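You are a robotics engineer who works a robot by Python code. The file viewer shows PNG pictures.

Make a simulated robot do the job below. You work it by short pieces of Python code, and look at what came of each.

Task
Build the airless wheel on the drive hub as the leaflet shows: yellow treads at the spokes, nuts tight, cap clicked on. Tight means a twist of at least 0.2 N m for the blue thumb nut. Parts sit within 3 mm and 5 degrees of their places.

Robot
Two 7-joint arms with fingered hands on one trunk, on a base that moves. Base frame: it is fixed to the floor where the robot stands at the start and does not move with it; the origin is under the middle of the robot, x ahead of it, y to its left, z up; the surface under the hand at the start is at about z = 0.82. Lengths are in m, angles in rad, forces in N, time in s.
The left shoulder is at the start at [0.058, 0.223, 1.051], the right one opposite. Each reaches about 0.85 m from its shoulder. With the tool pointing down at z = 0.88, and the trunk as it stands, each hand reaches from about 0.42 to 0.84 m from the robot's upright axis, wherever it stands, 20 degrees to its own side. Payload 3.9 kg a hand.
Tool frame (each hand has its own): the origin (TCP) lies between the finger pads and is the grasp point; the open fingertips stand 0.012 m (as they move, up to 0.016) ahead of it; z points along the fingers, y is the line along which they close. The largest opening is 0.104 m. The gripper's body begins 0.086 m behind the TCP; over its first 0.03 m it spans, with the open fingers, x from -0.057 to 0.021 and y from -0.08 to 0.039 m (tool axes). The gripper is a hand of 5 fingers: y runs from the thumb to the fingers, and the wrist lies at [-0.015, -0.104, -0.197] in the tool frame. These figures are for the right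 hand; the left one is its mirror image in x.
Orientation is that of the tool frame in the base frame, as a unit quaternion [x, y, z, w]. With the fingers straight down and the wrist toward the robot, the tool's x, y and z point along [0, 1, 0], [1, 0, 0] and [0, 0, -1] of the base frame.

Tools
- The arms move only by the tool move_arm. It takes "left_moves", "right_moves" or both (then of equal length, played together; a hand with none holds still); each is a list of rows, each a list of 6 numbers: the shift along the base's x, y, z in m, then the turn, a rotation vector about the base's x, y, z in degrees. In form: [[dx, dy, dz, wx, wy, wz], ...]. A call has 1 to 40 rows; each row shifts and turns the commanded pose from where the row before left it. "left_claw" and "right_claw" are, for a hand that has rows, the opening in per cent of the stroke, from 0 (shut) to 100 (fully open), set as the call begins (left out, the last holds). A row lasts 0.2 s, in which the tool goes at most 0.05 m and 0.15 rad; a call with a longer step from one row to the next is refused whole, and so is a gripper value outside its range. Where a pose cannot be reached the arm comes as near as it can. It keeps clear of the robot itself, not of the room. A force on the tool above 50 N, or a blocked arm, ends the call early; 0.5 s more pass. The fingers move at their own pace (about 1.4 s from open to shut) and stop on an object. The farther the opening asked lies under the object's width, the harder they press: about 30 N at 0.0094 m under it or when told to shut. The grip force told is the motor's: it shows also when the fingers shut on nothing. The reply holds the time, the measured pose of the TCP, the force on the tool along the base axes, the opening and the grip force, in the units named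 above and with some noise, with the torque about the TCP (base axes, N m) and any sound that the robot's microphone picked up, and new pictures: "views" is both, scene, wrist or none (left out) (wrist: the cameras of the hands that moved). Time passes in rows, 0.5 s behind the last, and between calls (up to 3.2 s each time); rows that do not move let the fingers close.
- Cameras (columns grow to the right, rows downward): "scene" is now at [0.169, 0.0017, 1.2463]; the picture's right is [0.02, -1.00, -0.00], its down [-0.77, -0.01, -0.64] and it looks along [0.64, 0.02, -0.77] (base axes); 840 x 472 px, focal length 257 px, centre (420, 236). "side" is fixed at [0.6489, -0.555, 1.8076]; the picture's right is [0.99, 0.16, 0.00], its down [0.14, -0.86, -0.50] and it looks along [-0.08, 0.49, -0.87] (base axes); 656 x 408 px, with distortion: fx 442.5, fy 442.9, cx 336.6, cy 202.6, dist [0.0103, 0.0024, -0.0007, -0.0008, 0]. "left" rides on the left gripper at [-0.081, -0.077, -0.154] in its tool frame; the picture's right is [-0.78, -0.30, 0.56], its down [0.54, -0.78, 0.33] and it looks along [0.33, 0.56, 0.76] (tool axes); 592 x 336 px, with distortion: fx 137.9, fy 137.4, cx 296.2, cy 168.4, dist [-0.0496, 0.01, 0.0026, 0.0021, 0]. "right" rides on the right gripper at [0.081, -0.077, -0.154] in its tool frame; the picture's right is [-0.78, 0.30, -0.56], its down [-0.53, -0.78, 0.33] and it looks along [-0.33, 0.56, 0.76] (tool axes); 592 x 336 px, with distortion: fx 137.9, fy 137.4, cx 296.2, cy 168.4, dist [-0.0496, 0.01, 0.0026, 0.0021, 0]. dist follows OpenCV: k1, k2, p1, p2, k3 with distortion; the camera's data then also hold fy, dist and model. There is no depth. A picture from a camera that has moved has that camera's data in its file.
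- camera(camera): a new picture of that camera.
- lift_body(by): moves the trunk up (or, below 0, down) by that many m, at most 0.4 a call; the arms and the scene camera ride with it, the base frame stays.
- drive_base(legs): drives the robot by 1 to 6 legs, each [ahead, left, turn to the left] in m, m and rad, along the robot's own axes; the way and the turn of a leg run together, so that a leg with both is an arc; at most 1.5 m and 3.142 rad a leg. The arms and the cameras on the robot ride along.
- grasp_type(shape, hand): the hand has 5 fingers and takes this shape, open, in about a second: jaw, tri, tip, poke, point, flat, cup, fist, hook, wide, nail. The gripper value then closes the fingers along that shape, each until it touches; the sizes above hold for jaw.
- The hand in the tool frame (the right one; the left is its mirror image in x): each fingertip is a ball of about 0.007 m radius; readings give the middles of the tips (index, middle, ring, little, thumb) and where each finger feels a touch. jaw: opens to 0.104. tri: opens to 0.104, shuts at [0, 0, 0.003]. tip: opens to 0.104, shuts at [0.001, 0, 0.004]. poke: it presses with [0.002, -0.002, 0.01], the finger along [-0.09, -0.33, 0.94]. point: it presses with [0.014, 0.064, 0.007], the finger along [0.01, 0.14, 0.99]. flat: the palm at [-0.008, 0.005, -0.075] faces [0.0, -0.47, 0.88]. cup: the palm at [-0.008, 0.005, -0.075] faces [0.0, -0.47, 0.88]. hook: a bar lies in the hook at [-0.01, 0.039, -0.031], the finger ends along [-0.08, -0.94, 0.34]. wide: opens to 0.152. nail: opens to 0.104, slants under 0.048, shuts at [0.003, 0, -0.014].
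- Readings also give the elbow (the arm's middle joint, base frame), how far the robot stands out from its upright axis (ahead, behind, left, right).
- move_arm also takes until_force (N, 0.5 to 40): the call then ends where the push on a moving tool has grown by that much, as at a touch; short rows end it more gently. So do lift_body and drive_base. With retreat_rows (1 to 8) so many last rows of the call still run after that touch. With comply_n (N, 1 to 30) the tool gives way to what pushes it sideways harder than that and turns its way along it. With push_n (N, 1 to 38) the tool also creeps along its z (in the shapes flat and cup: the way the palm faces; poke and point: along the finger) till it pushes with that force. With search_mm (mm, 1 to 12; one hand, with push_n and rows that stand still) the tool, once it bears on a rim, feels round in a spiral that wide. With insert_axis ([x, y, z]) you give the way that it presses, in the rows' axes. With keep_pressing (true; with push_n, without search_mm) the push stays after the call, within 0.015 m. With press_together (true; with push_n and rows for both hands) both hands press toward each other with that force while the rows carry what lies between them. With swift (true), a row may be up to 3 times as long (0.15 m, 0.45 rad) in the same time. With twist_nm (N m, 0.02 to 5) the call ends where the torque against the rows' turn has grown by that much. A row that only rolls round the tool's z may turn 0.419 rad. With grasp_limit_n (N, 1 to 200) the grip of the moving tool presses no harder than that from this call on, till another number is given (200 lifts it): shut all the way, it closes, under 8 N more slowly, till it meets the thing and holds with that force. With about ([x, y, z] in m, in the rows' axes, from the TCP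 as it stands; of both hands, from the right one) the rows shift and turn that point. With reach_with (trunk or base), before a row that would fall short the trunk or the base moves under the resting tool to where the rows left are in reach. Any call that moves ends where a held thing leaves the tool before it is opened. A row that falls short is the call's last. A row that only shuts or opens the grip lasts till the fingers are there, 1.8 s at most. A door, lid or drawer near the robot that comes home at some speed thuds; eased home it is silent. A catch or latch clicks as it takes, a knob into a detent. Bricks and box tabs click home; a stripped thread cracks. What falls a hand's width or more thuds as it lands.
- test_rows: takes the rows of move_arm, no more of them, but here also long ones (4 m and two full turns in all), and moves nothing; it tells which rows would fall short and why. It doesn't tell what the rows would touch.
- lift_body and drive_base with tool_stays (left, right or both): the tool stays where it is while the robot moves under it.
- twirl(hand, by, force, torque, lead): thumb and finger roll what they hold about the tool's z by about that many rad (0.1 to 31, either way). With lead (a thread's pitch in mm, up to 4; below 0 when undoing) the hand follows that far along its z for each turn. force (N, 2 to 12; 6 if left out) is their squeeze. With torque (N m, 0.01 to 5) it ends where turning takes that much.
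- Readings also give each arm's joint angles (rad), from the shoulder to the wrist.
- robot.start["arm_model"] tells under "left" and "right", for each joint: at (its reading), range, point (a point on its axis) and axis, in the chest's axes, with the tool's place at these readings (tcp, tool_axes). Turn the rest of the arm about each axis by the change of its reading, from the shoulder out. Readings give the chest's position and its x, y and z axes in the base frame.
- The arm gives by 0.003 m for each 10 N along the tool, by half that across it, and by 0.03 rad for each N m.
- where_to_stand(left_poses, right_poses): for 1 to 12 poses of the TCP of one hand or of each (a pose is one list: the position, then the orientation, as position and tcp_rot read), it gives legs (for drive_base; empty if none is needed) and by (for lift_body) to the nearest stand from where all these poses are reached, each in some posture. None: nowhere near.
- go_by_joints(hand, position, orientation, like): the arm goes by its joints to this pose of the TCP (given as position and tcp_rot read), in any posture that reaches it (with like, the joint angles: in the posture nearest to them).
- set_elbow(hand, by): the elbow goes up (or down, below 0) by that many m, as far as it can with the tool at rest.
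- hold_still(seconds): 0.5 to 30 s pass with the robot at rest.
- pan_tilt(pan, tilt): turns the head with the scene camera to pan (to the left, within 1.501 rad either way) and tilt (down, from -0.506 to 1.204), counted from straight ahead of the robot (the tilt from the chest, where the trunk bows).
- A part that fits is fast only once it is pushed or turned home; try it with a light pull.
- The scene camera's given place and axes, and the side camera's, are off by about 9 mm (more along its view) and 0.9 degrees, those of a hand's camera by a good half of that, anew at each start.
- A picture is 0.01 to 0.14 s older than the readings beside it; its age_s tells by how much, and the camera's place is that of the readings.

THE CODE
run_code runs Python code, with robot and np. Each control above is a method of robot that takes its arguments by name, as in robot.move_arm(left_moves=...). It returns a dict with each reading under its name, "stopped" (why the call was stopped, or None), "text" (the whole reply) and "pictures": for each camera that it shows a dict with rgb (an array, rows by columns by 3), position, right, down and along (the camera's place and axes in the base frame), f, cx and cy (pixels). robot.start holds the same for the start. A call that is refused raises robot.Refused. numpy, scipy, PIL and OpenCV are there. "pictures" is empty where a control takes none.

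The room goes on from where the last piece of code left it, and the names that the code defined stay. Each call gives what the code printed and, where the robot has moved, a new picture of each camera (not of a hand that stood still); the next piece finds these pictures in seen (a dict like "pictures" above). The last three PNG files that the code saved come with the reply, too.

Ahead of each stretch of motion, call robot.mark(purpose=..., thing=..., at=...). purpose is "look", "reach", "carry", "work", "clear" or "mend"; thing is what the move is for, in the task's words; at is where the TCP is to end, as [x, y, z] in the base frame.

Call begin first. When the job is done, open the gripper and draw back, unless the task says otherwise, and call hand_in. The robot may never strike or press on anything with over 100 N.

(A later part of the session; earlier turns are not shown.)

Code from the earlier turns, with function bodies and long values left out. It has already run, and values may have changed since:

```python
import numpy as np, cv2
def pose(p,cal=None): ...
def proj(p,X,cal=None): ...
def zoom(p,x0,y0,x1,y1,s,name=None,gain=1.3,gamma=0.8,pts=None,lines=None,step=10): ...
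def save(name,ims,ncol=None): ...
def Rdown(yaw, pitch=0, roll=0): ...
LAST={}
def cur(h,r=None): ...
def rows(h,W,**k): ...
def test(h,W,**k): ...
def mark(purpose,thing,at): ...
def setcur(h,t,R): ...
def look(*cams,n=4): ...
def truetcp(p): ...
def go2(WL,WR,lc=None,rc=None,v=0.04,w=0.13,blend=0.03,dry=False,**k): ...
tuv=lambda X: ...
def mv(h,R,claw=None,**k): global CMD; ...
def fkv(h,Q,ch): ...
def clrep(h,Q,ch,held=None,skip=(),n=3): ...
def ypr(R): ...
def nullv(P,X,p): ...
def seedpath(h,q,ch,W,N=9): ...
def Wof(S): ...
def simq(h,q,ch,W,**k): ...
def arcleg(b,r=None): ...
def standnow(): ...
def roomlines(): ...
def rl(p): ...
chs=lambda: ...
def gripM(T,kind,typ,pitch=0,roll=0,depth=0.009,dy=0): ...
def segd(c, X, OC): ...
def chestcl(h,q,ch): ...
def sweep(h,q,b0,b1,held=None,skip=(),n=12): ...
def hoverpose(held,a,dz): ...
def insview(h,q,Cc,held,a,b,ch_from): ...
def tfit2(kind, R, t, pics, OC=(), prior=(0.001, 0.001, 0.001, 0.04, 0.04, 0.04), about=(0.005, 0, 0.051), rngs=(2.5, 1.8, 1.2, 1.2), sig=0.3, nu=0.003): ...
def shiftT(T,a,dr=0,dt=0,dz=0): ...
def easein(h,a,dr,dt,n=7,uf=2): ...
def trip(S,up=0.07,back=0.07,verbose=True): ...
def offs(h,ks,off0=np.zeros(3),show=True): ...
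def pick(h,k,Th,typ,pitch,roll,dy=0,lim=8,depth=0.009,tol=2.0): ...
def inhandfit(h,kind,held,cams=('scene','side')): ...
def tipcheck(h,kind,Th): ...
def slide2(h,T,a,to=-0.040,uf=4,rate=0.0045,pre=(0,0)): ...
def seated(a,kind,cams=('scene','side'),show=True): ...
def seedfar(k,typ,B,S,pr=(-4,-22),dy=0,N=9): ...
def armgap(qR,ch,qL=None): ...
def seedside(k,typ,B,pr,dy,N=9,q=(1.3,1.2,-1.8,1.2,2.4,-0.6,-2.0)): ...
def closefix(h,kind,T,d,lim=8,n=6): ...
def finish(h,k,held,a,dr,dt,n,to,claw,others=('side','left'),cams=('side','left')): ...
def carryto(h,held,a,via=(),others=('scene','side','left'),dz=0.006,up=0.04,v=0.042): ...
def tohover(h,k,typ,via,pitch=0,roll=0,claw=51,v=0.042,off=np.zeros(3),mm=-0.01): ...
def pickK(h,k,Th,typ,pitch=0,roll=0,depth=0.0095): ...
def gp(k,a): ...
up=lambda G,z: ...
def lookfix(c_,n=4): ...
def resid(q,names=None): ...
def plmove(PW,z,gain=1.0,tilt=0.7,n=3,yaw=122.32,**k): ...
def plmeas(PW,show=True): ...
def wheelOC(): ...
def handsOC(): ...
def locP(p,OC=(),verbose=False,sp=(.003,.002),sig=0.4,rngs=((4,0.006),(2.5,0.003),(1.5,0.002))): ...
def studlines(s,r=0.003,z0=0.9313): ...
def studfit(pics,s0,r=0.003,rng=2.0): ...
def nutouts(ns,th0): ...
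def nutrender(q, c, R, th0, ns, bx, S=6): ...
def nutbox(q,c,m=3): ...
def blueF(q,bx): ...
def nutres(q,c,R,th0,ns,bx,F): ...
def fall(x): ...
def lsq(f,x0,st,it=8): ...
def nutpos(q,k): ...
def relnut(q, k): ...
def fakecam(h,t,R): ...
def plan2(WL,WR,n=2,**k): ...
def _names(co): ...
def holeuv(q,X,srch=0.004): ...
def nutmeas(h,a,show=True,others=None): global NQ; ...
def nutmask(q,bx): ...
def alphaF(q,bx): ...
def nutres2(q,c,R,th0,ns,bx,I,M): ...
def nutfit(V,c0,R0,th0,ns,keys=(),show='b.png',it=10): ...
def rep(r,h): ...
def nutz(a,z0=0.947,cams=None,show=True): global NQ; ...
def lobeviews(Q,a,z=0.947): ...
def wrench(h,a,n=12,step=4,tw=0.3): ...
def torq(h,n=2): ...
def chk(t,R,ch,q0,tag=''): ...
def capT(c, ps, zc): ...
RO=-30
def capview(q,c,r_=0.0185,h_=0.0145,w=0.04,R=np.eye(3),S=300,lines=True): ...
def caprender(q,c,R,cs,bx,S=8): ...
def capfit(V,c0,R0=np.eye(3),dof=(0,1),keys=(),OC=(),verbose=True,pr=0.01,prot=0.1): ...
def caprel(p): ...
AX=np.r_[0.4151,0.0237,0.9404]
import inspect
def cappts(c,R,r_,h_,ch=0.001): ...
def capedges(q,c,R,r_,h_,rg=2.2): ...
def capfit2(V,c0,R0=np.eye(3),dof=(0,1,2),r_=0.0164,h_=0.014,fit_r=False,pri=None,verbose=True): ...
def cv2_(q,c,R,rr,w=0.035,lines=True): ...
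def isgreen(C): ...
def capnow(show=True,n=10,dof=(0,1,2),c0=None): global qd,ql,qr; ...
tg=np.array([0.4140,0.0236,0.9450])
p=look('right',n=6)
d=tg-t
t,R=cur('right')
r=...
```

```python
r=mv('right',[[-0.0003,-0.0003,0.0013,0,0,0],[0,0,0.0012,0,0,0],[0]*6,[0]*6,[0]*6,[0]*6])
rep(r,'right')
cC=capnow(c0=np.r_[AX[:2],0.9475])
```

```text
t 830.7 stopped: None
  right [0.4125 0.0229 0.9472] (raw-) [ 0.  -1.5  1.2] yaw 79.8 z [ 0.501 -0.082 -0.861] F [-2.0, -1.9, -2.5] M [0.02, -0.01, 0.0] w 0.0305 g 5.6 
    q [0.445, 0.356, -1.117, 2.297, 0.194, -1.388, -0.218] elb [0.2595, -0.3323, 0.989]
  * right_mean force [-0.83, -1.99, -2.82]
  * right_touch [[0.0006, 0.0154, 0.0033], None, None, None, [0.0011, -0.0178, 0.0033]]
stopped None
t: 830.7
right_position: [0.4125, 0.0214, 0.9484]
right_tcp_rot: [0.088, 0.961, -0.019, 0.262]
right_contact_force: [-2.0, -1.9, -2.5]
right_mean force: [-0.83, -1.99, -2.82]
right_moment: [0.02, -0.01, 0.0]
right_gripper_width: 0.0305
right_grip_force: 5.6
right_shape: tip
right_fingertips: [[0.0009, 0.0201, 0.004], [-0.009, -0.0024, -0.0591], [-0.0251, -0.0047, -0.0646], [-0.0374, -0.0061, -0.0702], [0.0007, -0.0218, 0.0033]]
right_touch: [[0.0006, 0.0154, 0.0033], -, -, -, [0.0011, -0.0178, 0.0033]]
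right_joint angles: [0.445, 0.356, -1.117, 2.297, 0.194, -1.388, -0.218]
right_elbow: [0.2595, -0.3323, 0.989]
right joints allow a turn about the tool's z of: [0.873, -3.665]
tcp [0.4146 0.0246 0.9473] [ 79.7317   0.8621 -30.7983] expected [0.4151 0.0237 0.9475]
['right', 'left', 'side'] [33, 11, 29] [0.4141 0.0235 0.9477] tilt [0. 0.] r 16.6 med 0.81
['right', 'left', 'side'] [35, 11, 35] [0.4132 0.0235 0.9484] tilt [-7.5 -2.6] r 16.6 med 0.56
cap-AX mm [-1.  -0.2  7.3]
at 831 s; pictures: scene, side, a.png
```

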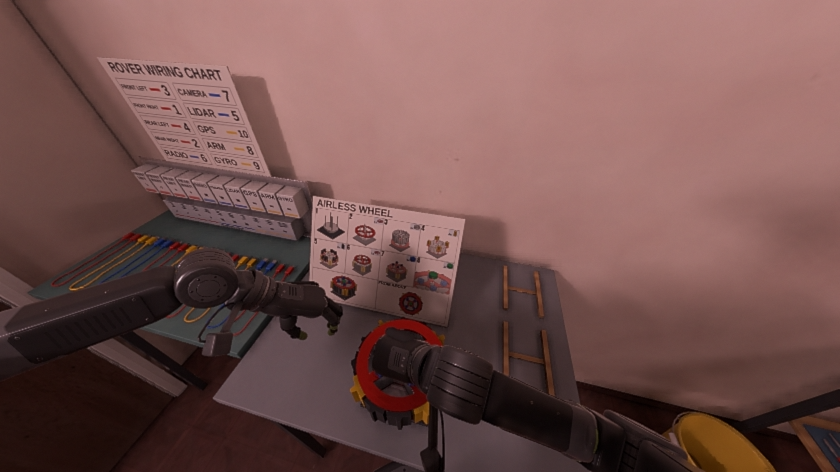

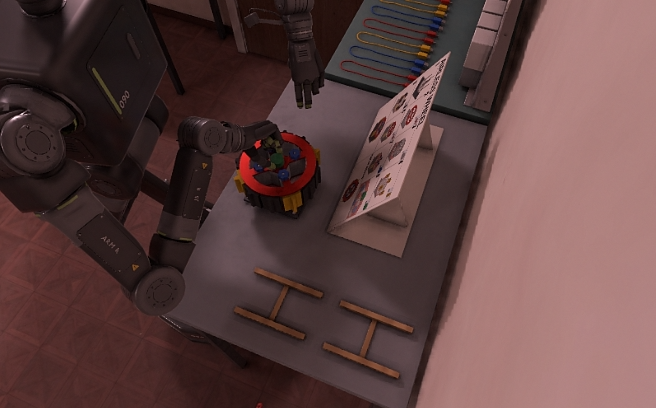

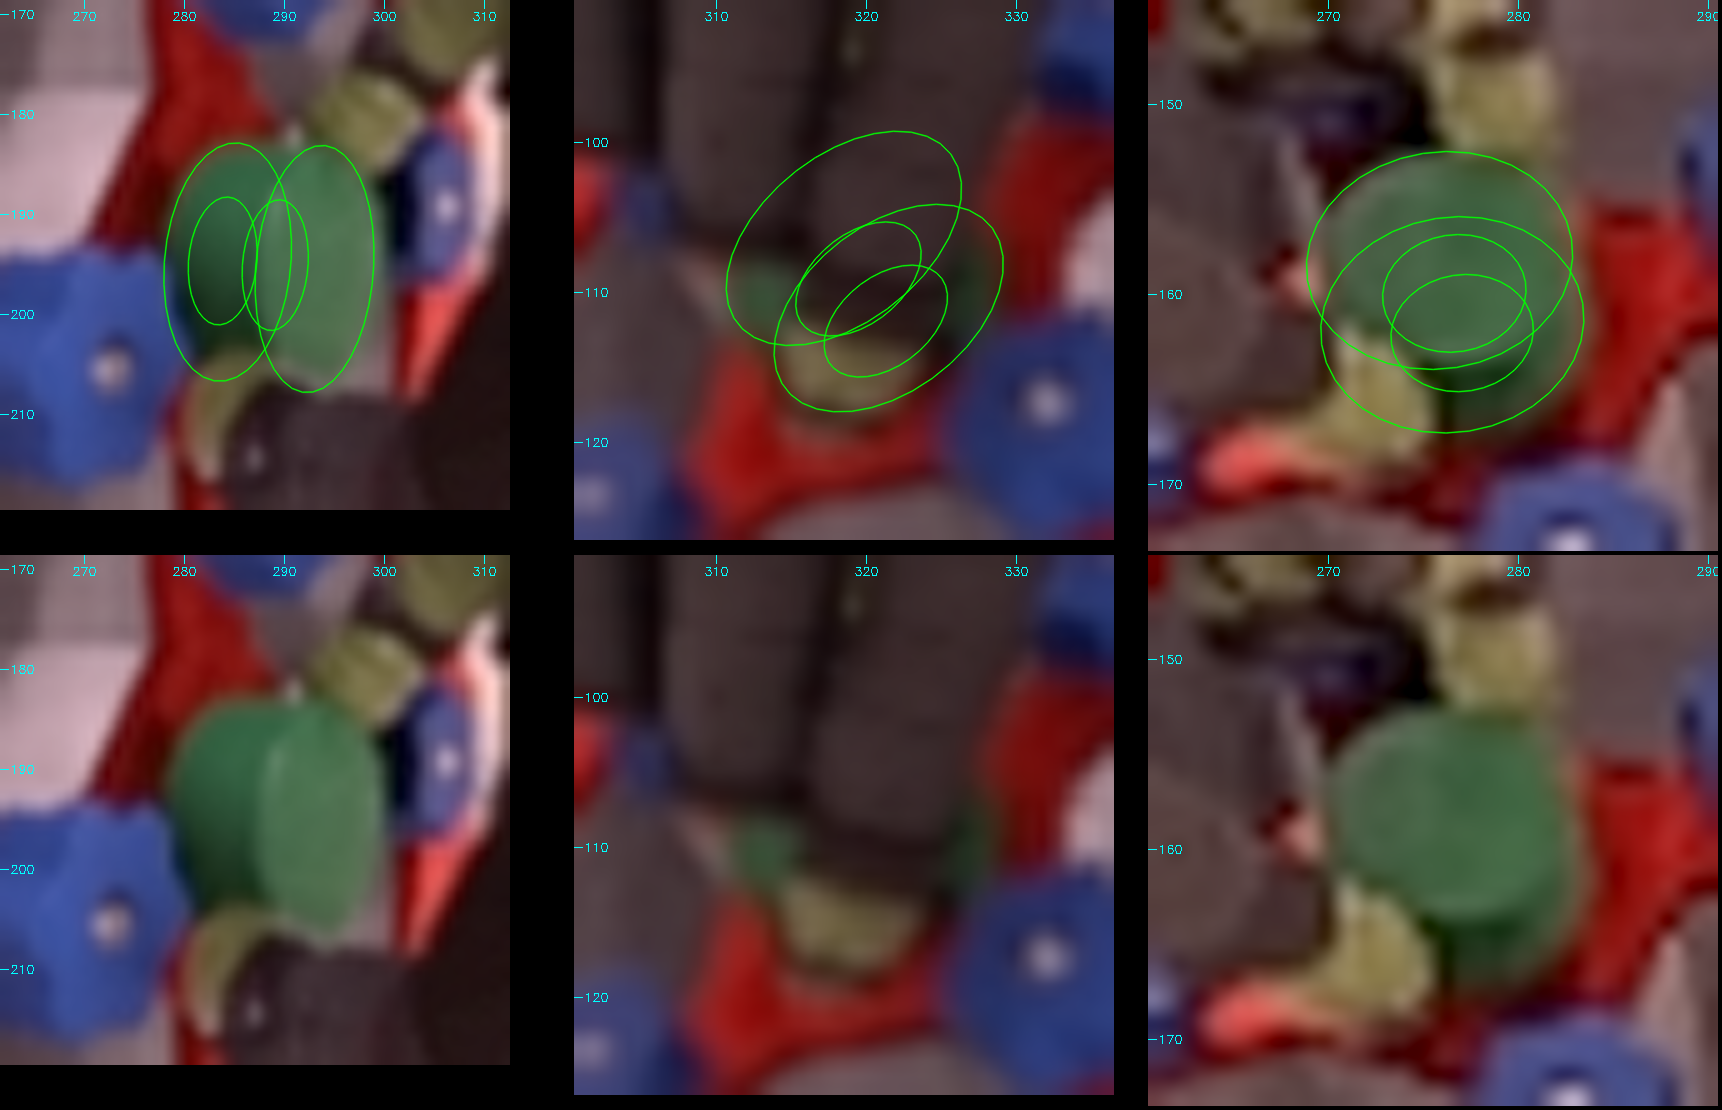

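```python
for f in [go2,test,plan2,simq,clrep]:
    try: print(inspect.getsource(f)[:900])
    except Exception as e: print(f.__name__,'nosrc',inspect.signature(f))
t,R=cur('right'); tl,Rl=cur('left')
WRb=[(t+[0.001,0,0.022],R),(np.array([0.4216,0.0097,0.990]),Rdown(80,0,RO)),(np.array([0.49,-0.15,1.01]),Rdown(66,0,RO))]
WLb=[(tl+[0.0,0.045,0.035],Rl)]
print(test('right',WRb)); print(test('left',WLb)); print(tuv(WLb[0][0]),tuv(WRb[-1][0]))
```

```text
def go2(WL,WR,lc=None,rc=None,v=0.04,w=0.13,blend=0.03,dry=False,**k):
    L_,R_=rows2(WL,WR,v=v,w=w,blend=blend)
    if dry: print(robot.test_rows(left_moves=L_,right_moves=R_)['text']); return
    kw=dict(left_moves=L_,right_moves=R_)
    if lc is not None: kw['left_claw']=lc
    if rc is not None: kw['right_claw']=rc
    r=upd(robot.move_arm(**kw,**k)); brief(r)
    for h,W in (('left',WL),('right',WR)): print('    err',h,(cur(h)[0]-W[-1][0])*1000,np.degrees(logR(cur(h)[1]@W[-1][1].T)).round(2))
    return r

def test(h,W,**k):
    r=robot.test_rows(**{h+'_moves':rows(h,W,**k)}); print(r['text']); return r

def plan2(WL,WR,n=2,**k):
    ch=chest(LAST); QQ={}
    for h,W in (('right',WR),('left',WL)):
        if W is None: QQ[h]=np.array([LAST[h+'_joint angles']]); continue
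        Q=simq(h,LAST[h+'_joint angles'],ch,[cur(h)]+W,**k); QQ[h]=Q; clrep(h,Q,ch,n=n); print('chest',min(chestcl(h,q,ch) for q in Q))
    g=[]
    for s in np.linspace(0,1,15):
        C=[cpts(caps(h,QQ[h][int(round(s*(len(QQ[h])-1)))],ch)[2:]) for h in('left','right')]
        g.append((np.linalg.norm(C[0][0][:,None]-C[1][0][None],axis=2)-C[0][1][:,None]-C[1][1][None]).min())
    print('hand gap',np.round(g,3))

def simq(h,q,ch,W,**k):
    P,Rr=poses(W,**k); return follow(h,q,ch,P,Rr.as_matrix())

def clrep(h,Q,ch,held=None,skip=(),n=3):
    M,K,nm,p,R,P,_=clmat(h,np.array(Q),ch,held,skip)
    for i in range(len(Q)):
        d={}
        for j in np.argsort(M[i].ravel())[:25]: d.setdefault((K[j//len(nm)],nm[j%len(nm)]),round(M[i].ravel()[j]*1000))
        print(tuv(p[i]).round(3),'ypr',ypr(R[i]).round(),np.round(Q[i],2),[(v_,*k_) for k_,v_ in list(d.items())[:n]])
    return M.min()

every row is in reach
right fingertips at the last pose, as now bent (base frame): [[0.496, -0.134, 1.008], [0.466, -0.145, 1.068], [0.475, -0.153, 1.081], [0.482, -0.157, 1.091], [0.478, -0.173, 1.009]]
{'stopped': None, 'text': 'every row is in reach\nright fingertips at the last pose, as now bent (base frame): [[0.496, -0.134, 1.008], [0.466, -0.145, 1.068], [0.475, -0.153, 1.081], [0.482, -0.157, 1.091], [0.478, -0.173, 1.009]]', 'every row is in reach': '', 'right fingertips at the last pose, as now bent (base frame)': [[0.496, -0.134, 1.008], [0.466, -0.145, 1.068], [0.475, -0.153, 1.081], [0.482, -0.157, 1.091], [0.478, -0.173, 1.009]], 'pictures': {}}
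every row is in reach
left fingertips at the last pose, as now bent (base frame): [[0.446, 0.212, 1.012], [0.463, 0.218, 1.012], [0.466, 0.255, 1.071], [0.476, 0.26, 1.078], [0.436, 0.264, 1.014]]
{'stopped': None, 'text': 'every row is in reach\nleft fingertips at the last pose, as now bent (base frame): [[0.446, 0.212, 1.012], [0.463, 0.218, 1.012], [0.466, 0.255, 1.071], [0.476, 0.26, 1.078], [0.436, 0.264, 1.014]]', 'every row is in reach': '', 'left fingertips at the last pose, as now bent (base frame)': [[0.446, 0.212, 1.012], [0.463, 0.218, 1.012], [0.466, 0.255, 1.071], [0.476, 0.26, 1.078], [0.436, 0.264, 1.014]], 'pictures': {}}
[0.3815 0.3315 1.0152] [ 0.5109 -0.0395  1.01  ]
at 831 s; pictures: scene, side
```

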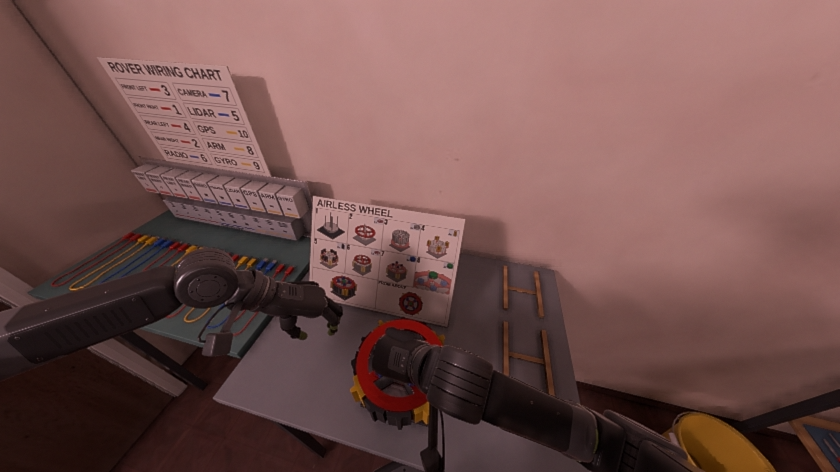

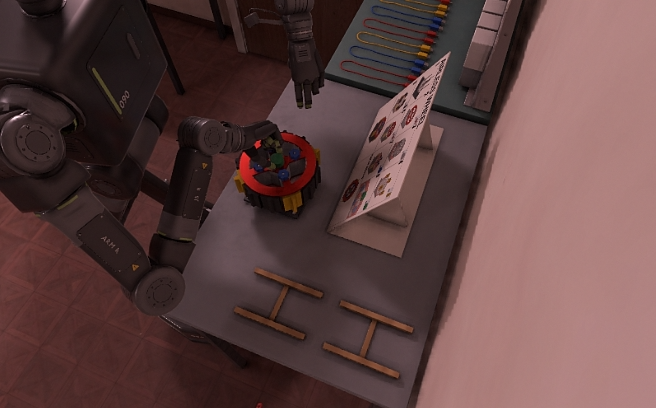

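```python
WRb=[(t+[0.001,0,0.022],R),(np.array([0.4216,0.0097,0.990]),Rdown(80,0,RO)),(np.array([0.48,-0.17,1.01]),Rdown(66,0,RO))]
plan2(None,WRb)
mark('clear','green cap',WRb[-1][0])
RR=[[0,0,-0.001,0,0,0],[0]*6]+rows('right',WRb,v=0.035)
print(np.round(RR,3))
r=mv('right',RR,claw=44)
rep(r,'right')
```

```text
[0.399 0.114 0.947] ypr [ 80.   1. -31.] [ 0.45  0.36 -1.12  2.28  0.19 -1.37 -0.22] [(-16, 'wheel', 'thumb2'), (-14, 'wheel', 'index2')]
[0.401 0.112 0.962] ypr [ 80.   1. -31.] [ 0.47  0.35 -1.1   2.31  0.23 -1.42 -0.22] [(-1, 'wheel', 'thumb2'), (1, 'wheel', 'index2')]
[0.411 0.097 0.986] ypr [ 79.   0. -30.] [ 0.52  0.37 -1.03  2.36  0.32 -1.49 -0.22] [(23, 'wheel', 'thumb2'), (24, 'wheel', 'index2')]
[0.43  0.066 0.994] ypr [ 77.   0. -30.] [ 0.52  0.46 -0.95  2.4   0.4  -1.49 -0.22] [(32, 'wheel', 'index2'), (46, 'wheel', 'thumb2')]
[0.45  0.033 0.998] ypr [ 74.   0. -30.] [ 0.51  0.56 -0.87  2.43  0.46 -1.45 -0.22] [(41, 'wheel', 'index2'), (58, 'wheel', 'thumb2')]
[0.469 0.    1.002] ypr [ 71.   0. -30.] [ 0.48  0.66 -0.79  2.44  0.53 -1.41 -0.22] [(60, 'wheel', 'index2'), (76, 'wheel', 'index')]
[ 0.487 -0.031  1.006] ypr [ 69.   0. -30.] [ 0.46  0.76 -0.7   2.44  0.59 -1.35 -0.23] [(73, 'wheel', 'index2'), (94, 'wheel', 'index')]
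[ 0.499 -0.051  1.009] ypr [ 67.   0. -30.] [ 0.44  0.82 -0.65  2.43  0.64 -1.31 -0.23] [(89, 'wheel', 'index2'), (101, 'wheel', 'index')]
[ 0.506 -0.061  1.01 ] ypr [ 66.   0. -30.] [ 0.43  0.86 -0.63  2.42  0.66 -1.29 -0.23] [(98, 'wheel', 'index2'), (107, 'wheel', 'index')]
chest 0.02
hand gap [0.076 0.071 0.071 0.078 0.078 0.105 0.105 0.138 0.173 0.173 0.208 0.208 0.231 0.231 0.243]
[[ 0.     0.    -0.001  0.     0.     0.   ]
 [ 0.     0.     0.     0.     0.     0.   ]
 [ 0.001 -0.002  0.013 -0.105  0.14   0.041]
 [ 0.005 -0.012  0.022 -0.339  0.454 -0.258]
 [ 0.01  -0.029  0.011 -0.254  0.351 -1.723]
 [ 0.01  -0.031  0.003 -0.    -0.    -2.418]
 [ 0.01  -0.031  0.003  0.     0.    -2.418]
 [ 0.01  -0.031  0.003  0.     0.    -2.418]
 [ 0.009 -0.029  0.003  0.     0.    -2.266]
 [ 0.006 -0.019  0.002 -0.    -0.    -1.511]
 [ 0.003 -0.01   0.001 -0.     0.    -0.755]]
t 833.8 stopped: None
  right [ 0.4759 -0.1721  1.0095] (raw-) [ 0. -0.  1.] yaw 66.1 z [ 0.451 -0.2   -0.87 ] F [0.3, 0.5, -0.1] M [0.0, -0.04, -0.01] w 0.0453 g 0.1 
    q [0.424, 0.871, -0.616, 2.443, 0.672, -1.293, -0.223] elb [0.2233, -0.4819, 1.0764]
stopped None
t: 833.8
right_position: [0.4759, -0.1721, 1.0105]
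right_tcp_rot: [0.2, 0.946, -0.053, 0.249]
right_contact_force: [0.3, 0.5, -0.1]
right_moment: [0.0, -0.04, -0.01]
right_gripper_width: 0.0453
right_grip_force: 0.1
right_shape: tip
right_fingertips: [[0.0001, 0.0303, 0.0039], [-0.009, -0.003, -0.0479], [-0.0242, -0.0068, -0.0554], [-0.0362, -0.008, -0.0618], [0.0002, -0.031, 0.0027]]
right_joint angles: [0.424, 0.871, -0.616, 2.443, 0.672, -1.293, -0.223]
right_elbow: [0.2233, -0.4819, 1.0764]
right joints allow a turn about the tool's z of: [0.349, -4.363]
at 834 s; pictures: scene, right, side
```

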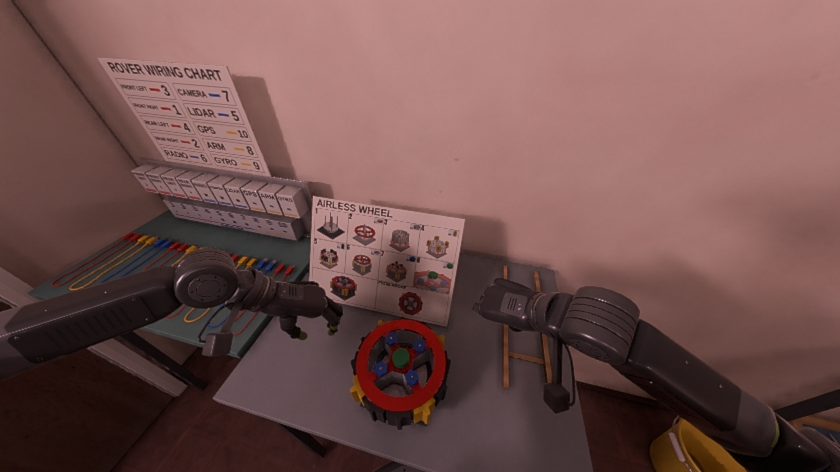

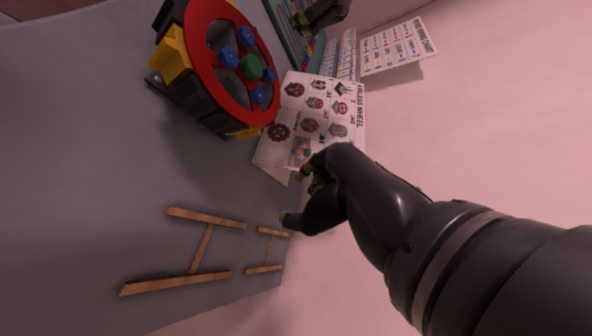

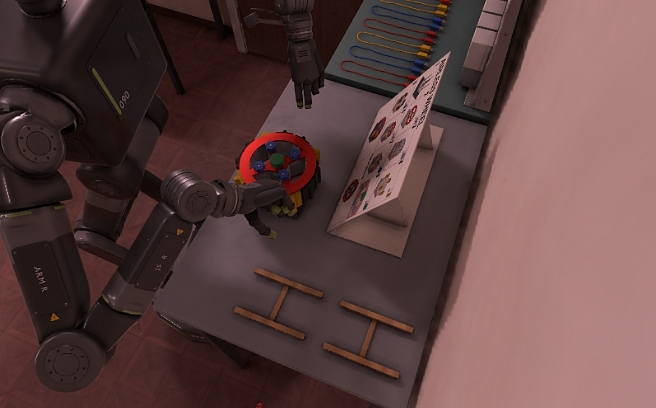

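```python
Q=look('right','left','scene','side',n=12); OC=handsOC()
for q in Q: locP(q,OC,verbose=True)
c,Rc,rr=capfit2(Q,np.r_[AX[:2],0.9475],r_=0.0166); capfit2(Q,c,r_=0.0166,dof=(0,1,2,3,4),fit_r=True)
save('a.png',[capview(q,np.r_[AX[:2],0.9475],0.0164,0.014,0.035,lines=l,S=220) for l in (True,False) for q in Q],4)
ims=[]
for q in Q:
    u=proj(q,np.r_[AX[:2],0.905]); w=np.linalg.norm(proj(q,np.r_[AX[:2],0.905]+0.135*pose(q)[0][:,0])-u); H_,W_=q['rgb'].shape[:2]
    ims.append(zoom(q,max(0,u[0]-w),max(0,u[1]-w),min(W_,u[0]+w),min(H_,u[1]+w),max(1,int(380/w)),gain=1.8))
save('b.png',ims,2)
save('c.png',[zoom(Q[2],300,190,472,330,7,gain=1.5)])
```

```text
locP right [] edges 157 med 0.57 [-0.1  2.1  5.5 -0.4 -0.2  1.3]
locP left [] edges 156 med 0.42 [ 1.4  0.3 -3.4 -0.7  2.3  0.5]
locP scene [] edges 180 med 0.57 [-1.4 -0.7 -0.7  0.4  1.1  2.3]
locP side [] edges 151 med 0.54 [-0.3 -0.6 -0.  -0.1  0.1  0.1]
['right', 'left', 'scene', 'side'] [52, 52, 50, 50] [0.4144 0.0232 0.9485] tilt [0. 0.] r 16.6 med 0.65
['right', 'left', 'scene', 'side'] [52, 50, 50, 50] [0.4141 0.0231 0.9482] tilt [-3.1 -1.2] r 17.3 med 0.51
at 834 s; pictures: a.png, b.png, c.png
```

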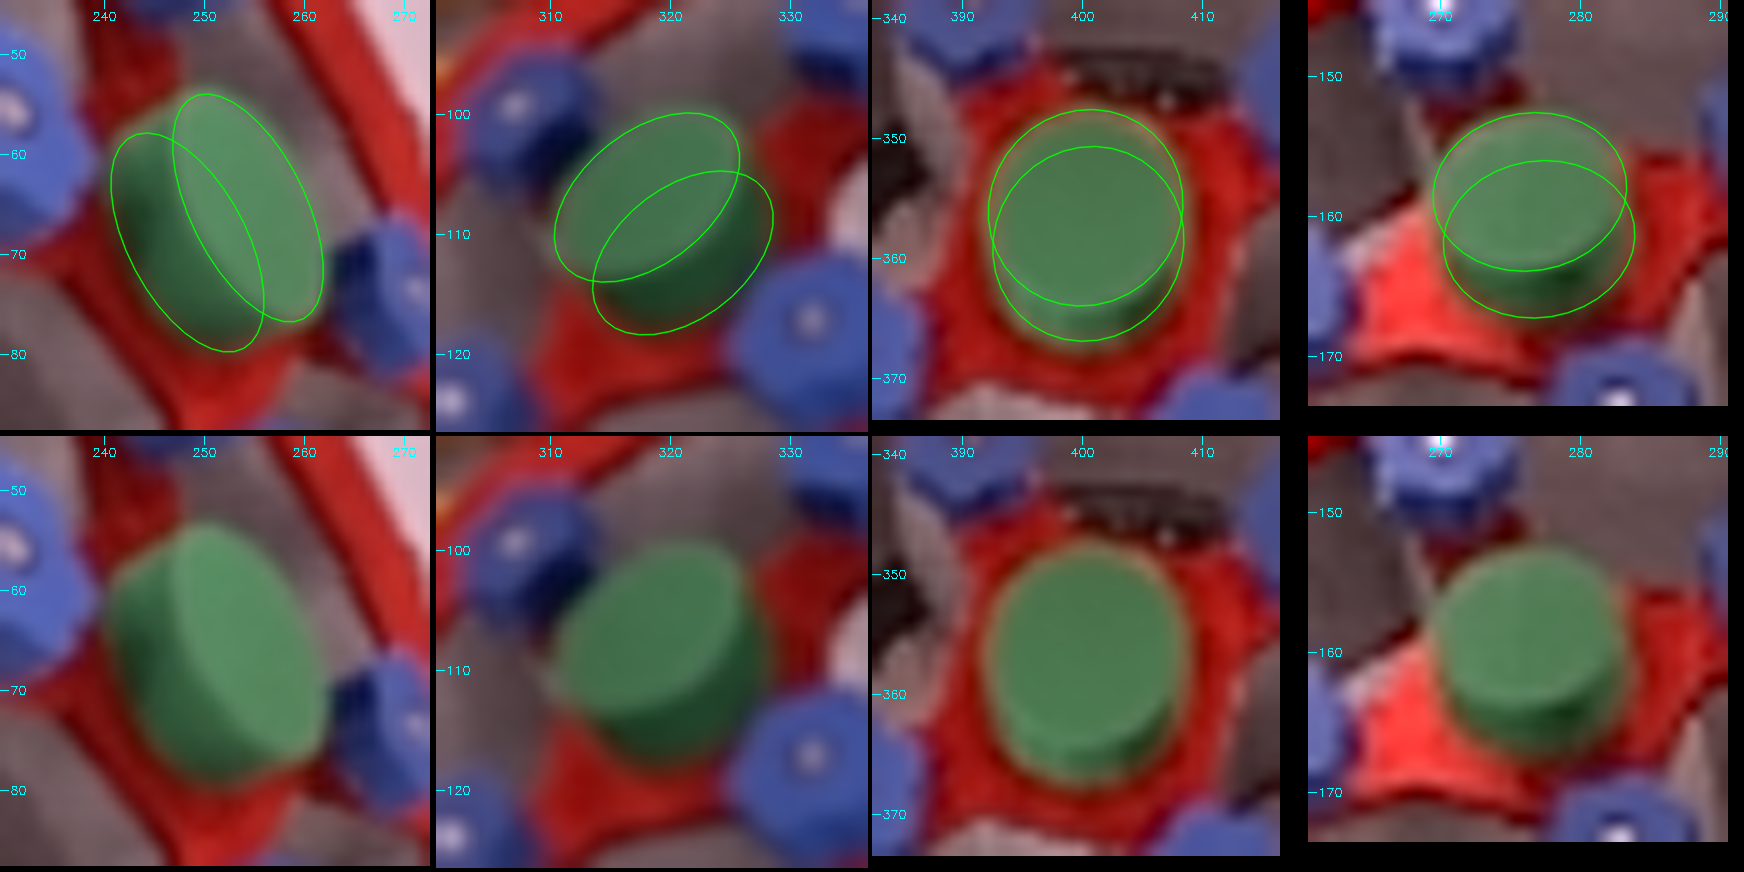

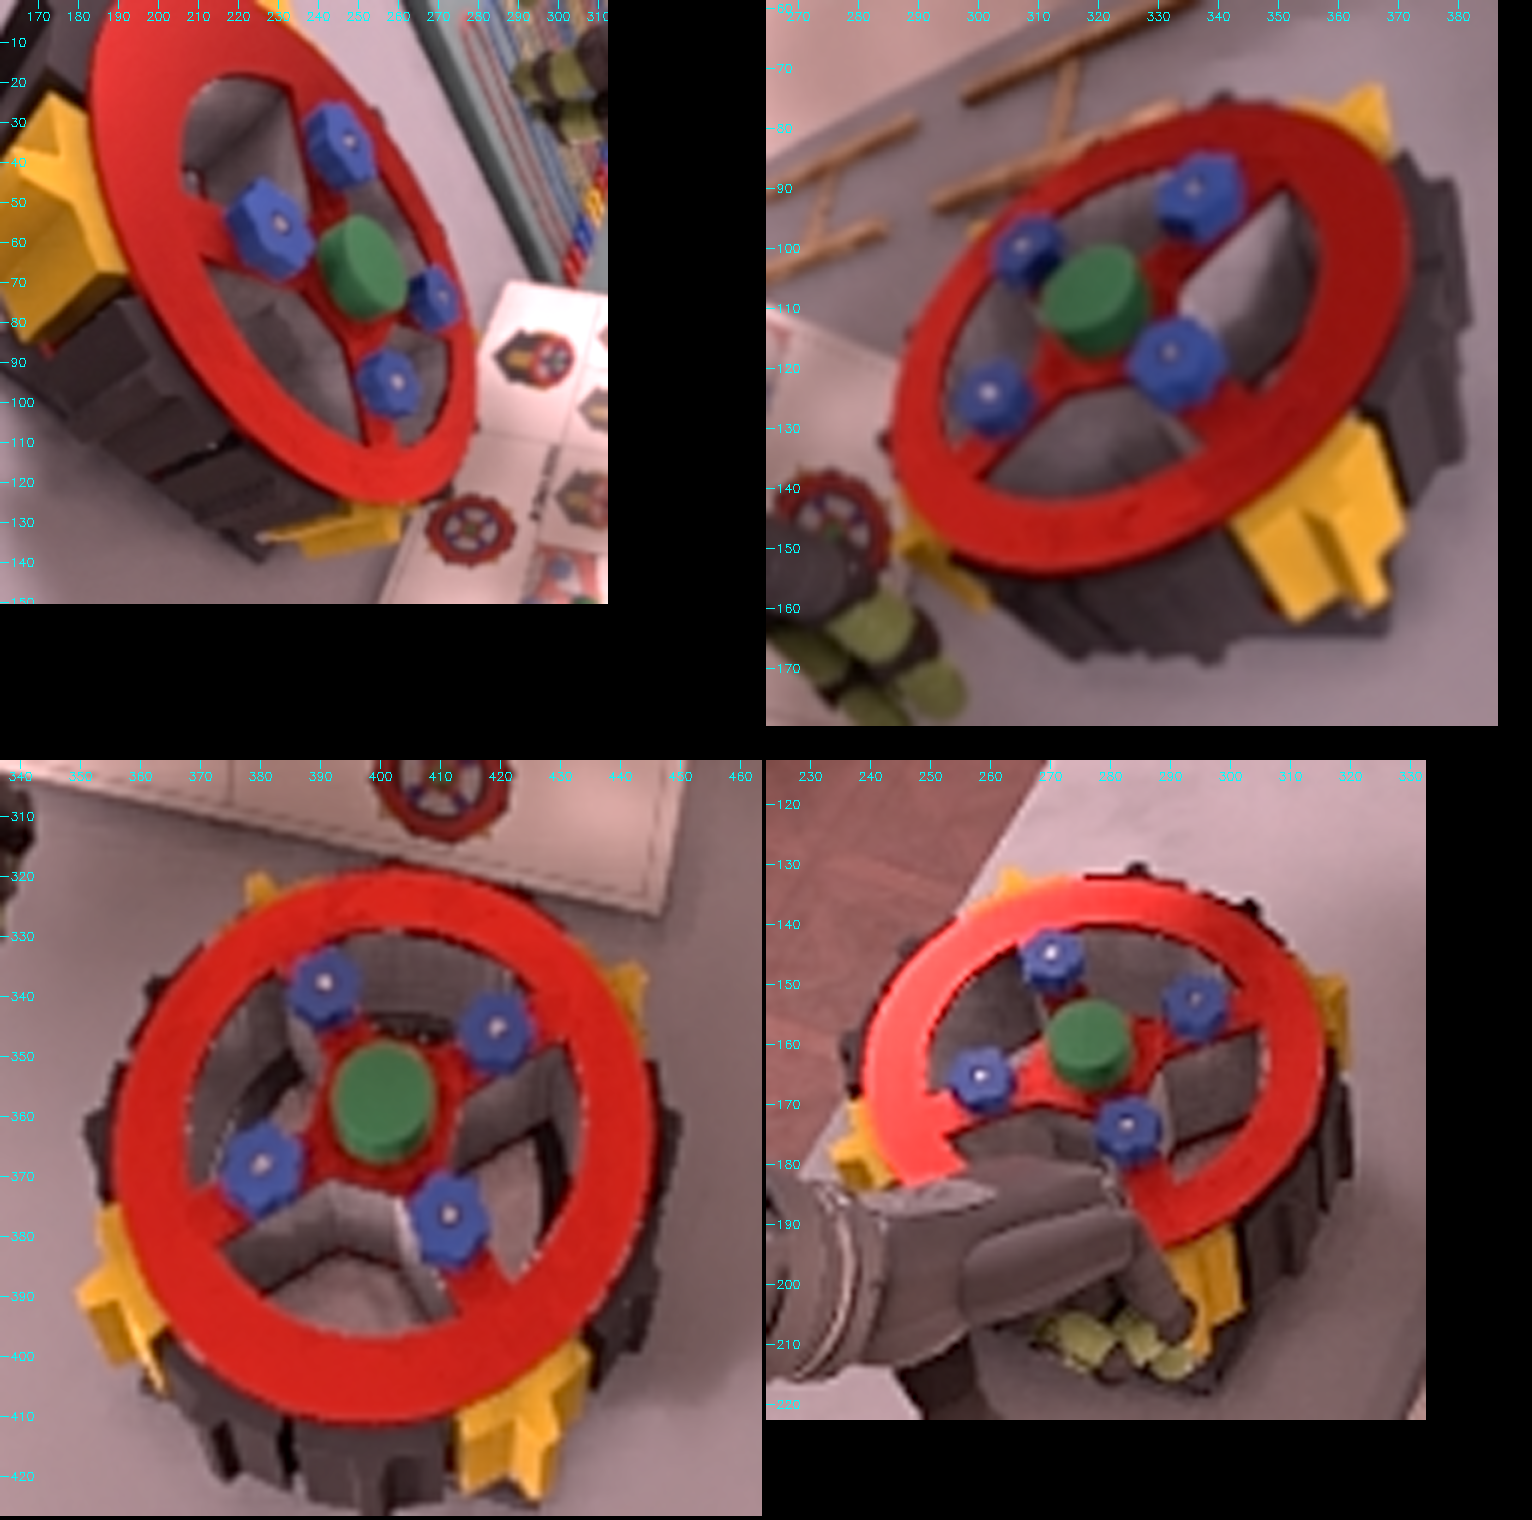

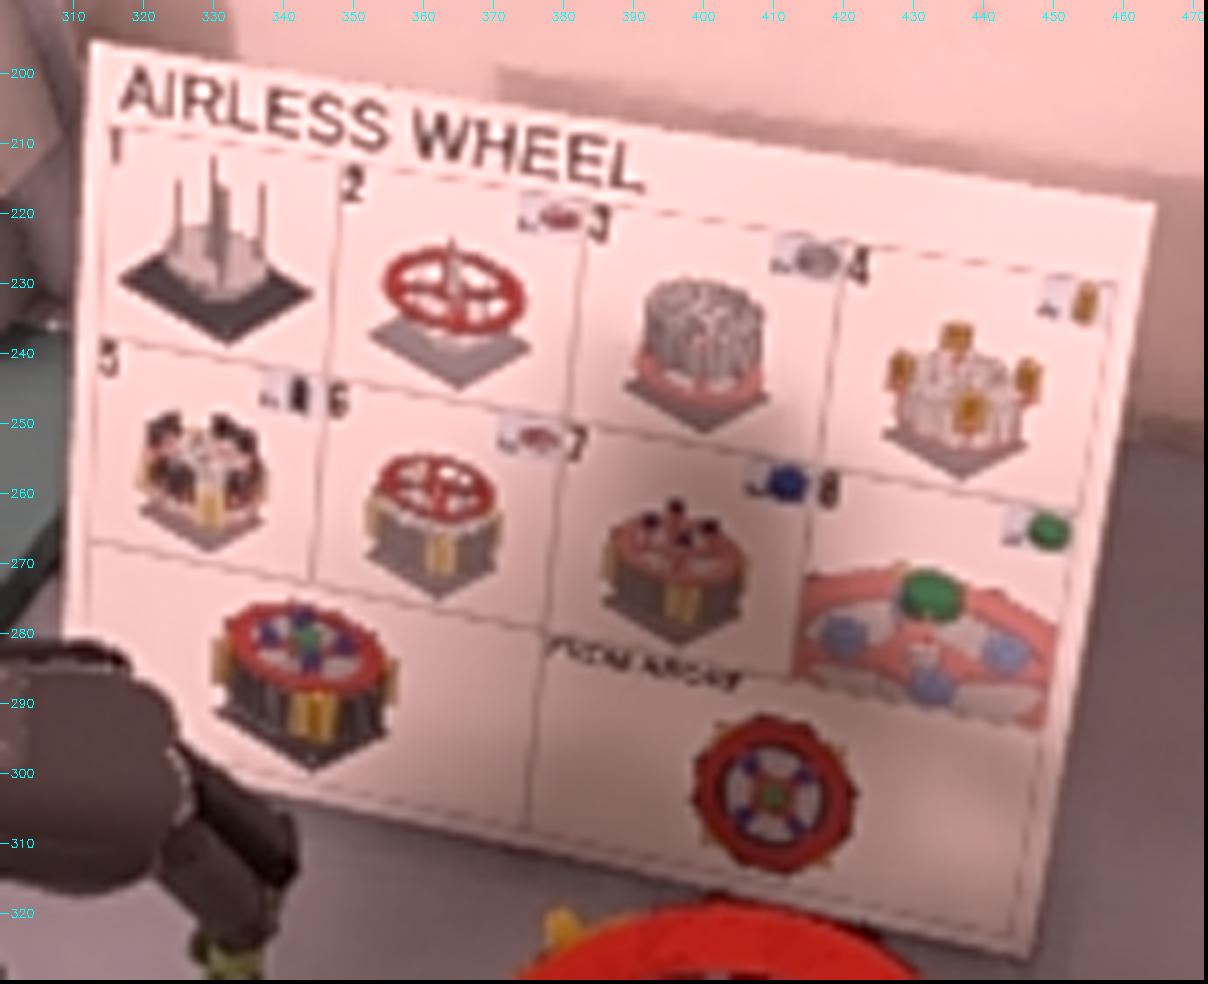

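Request:
hand_in()

```text
Handed in.
```

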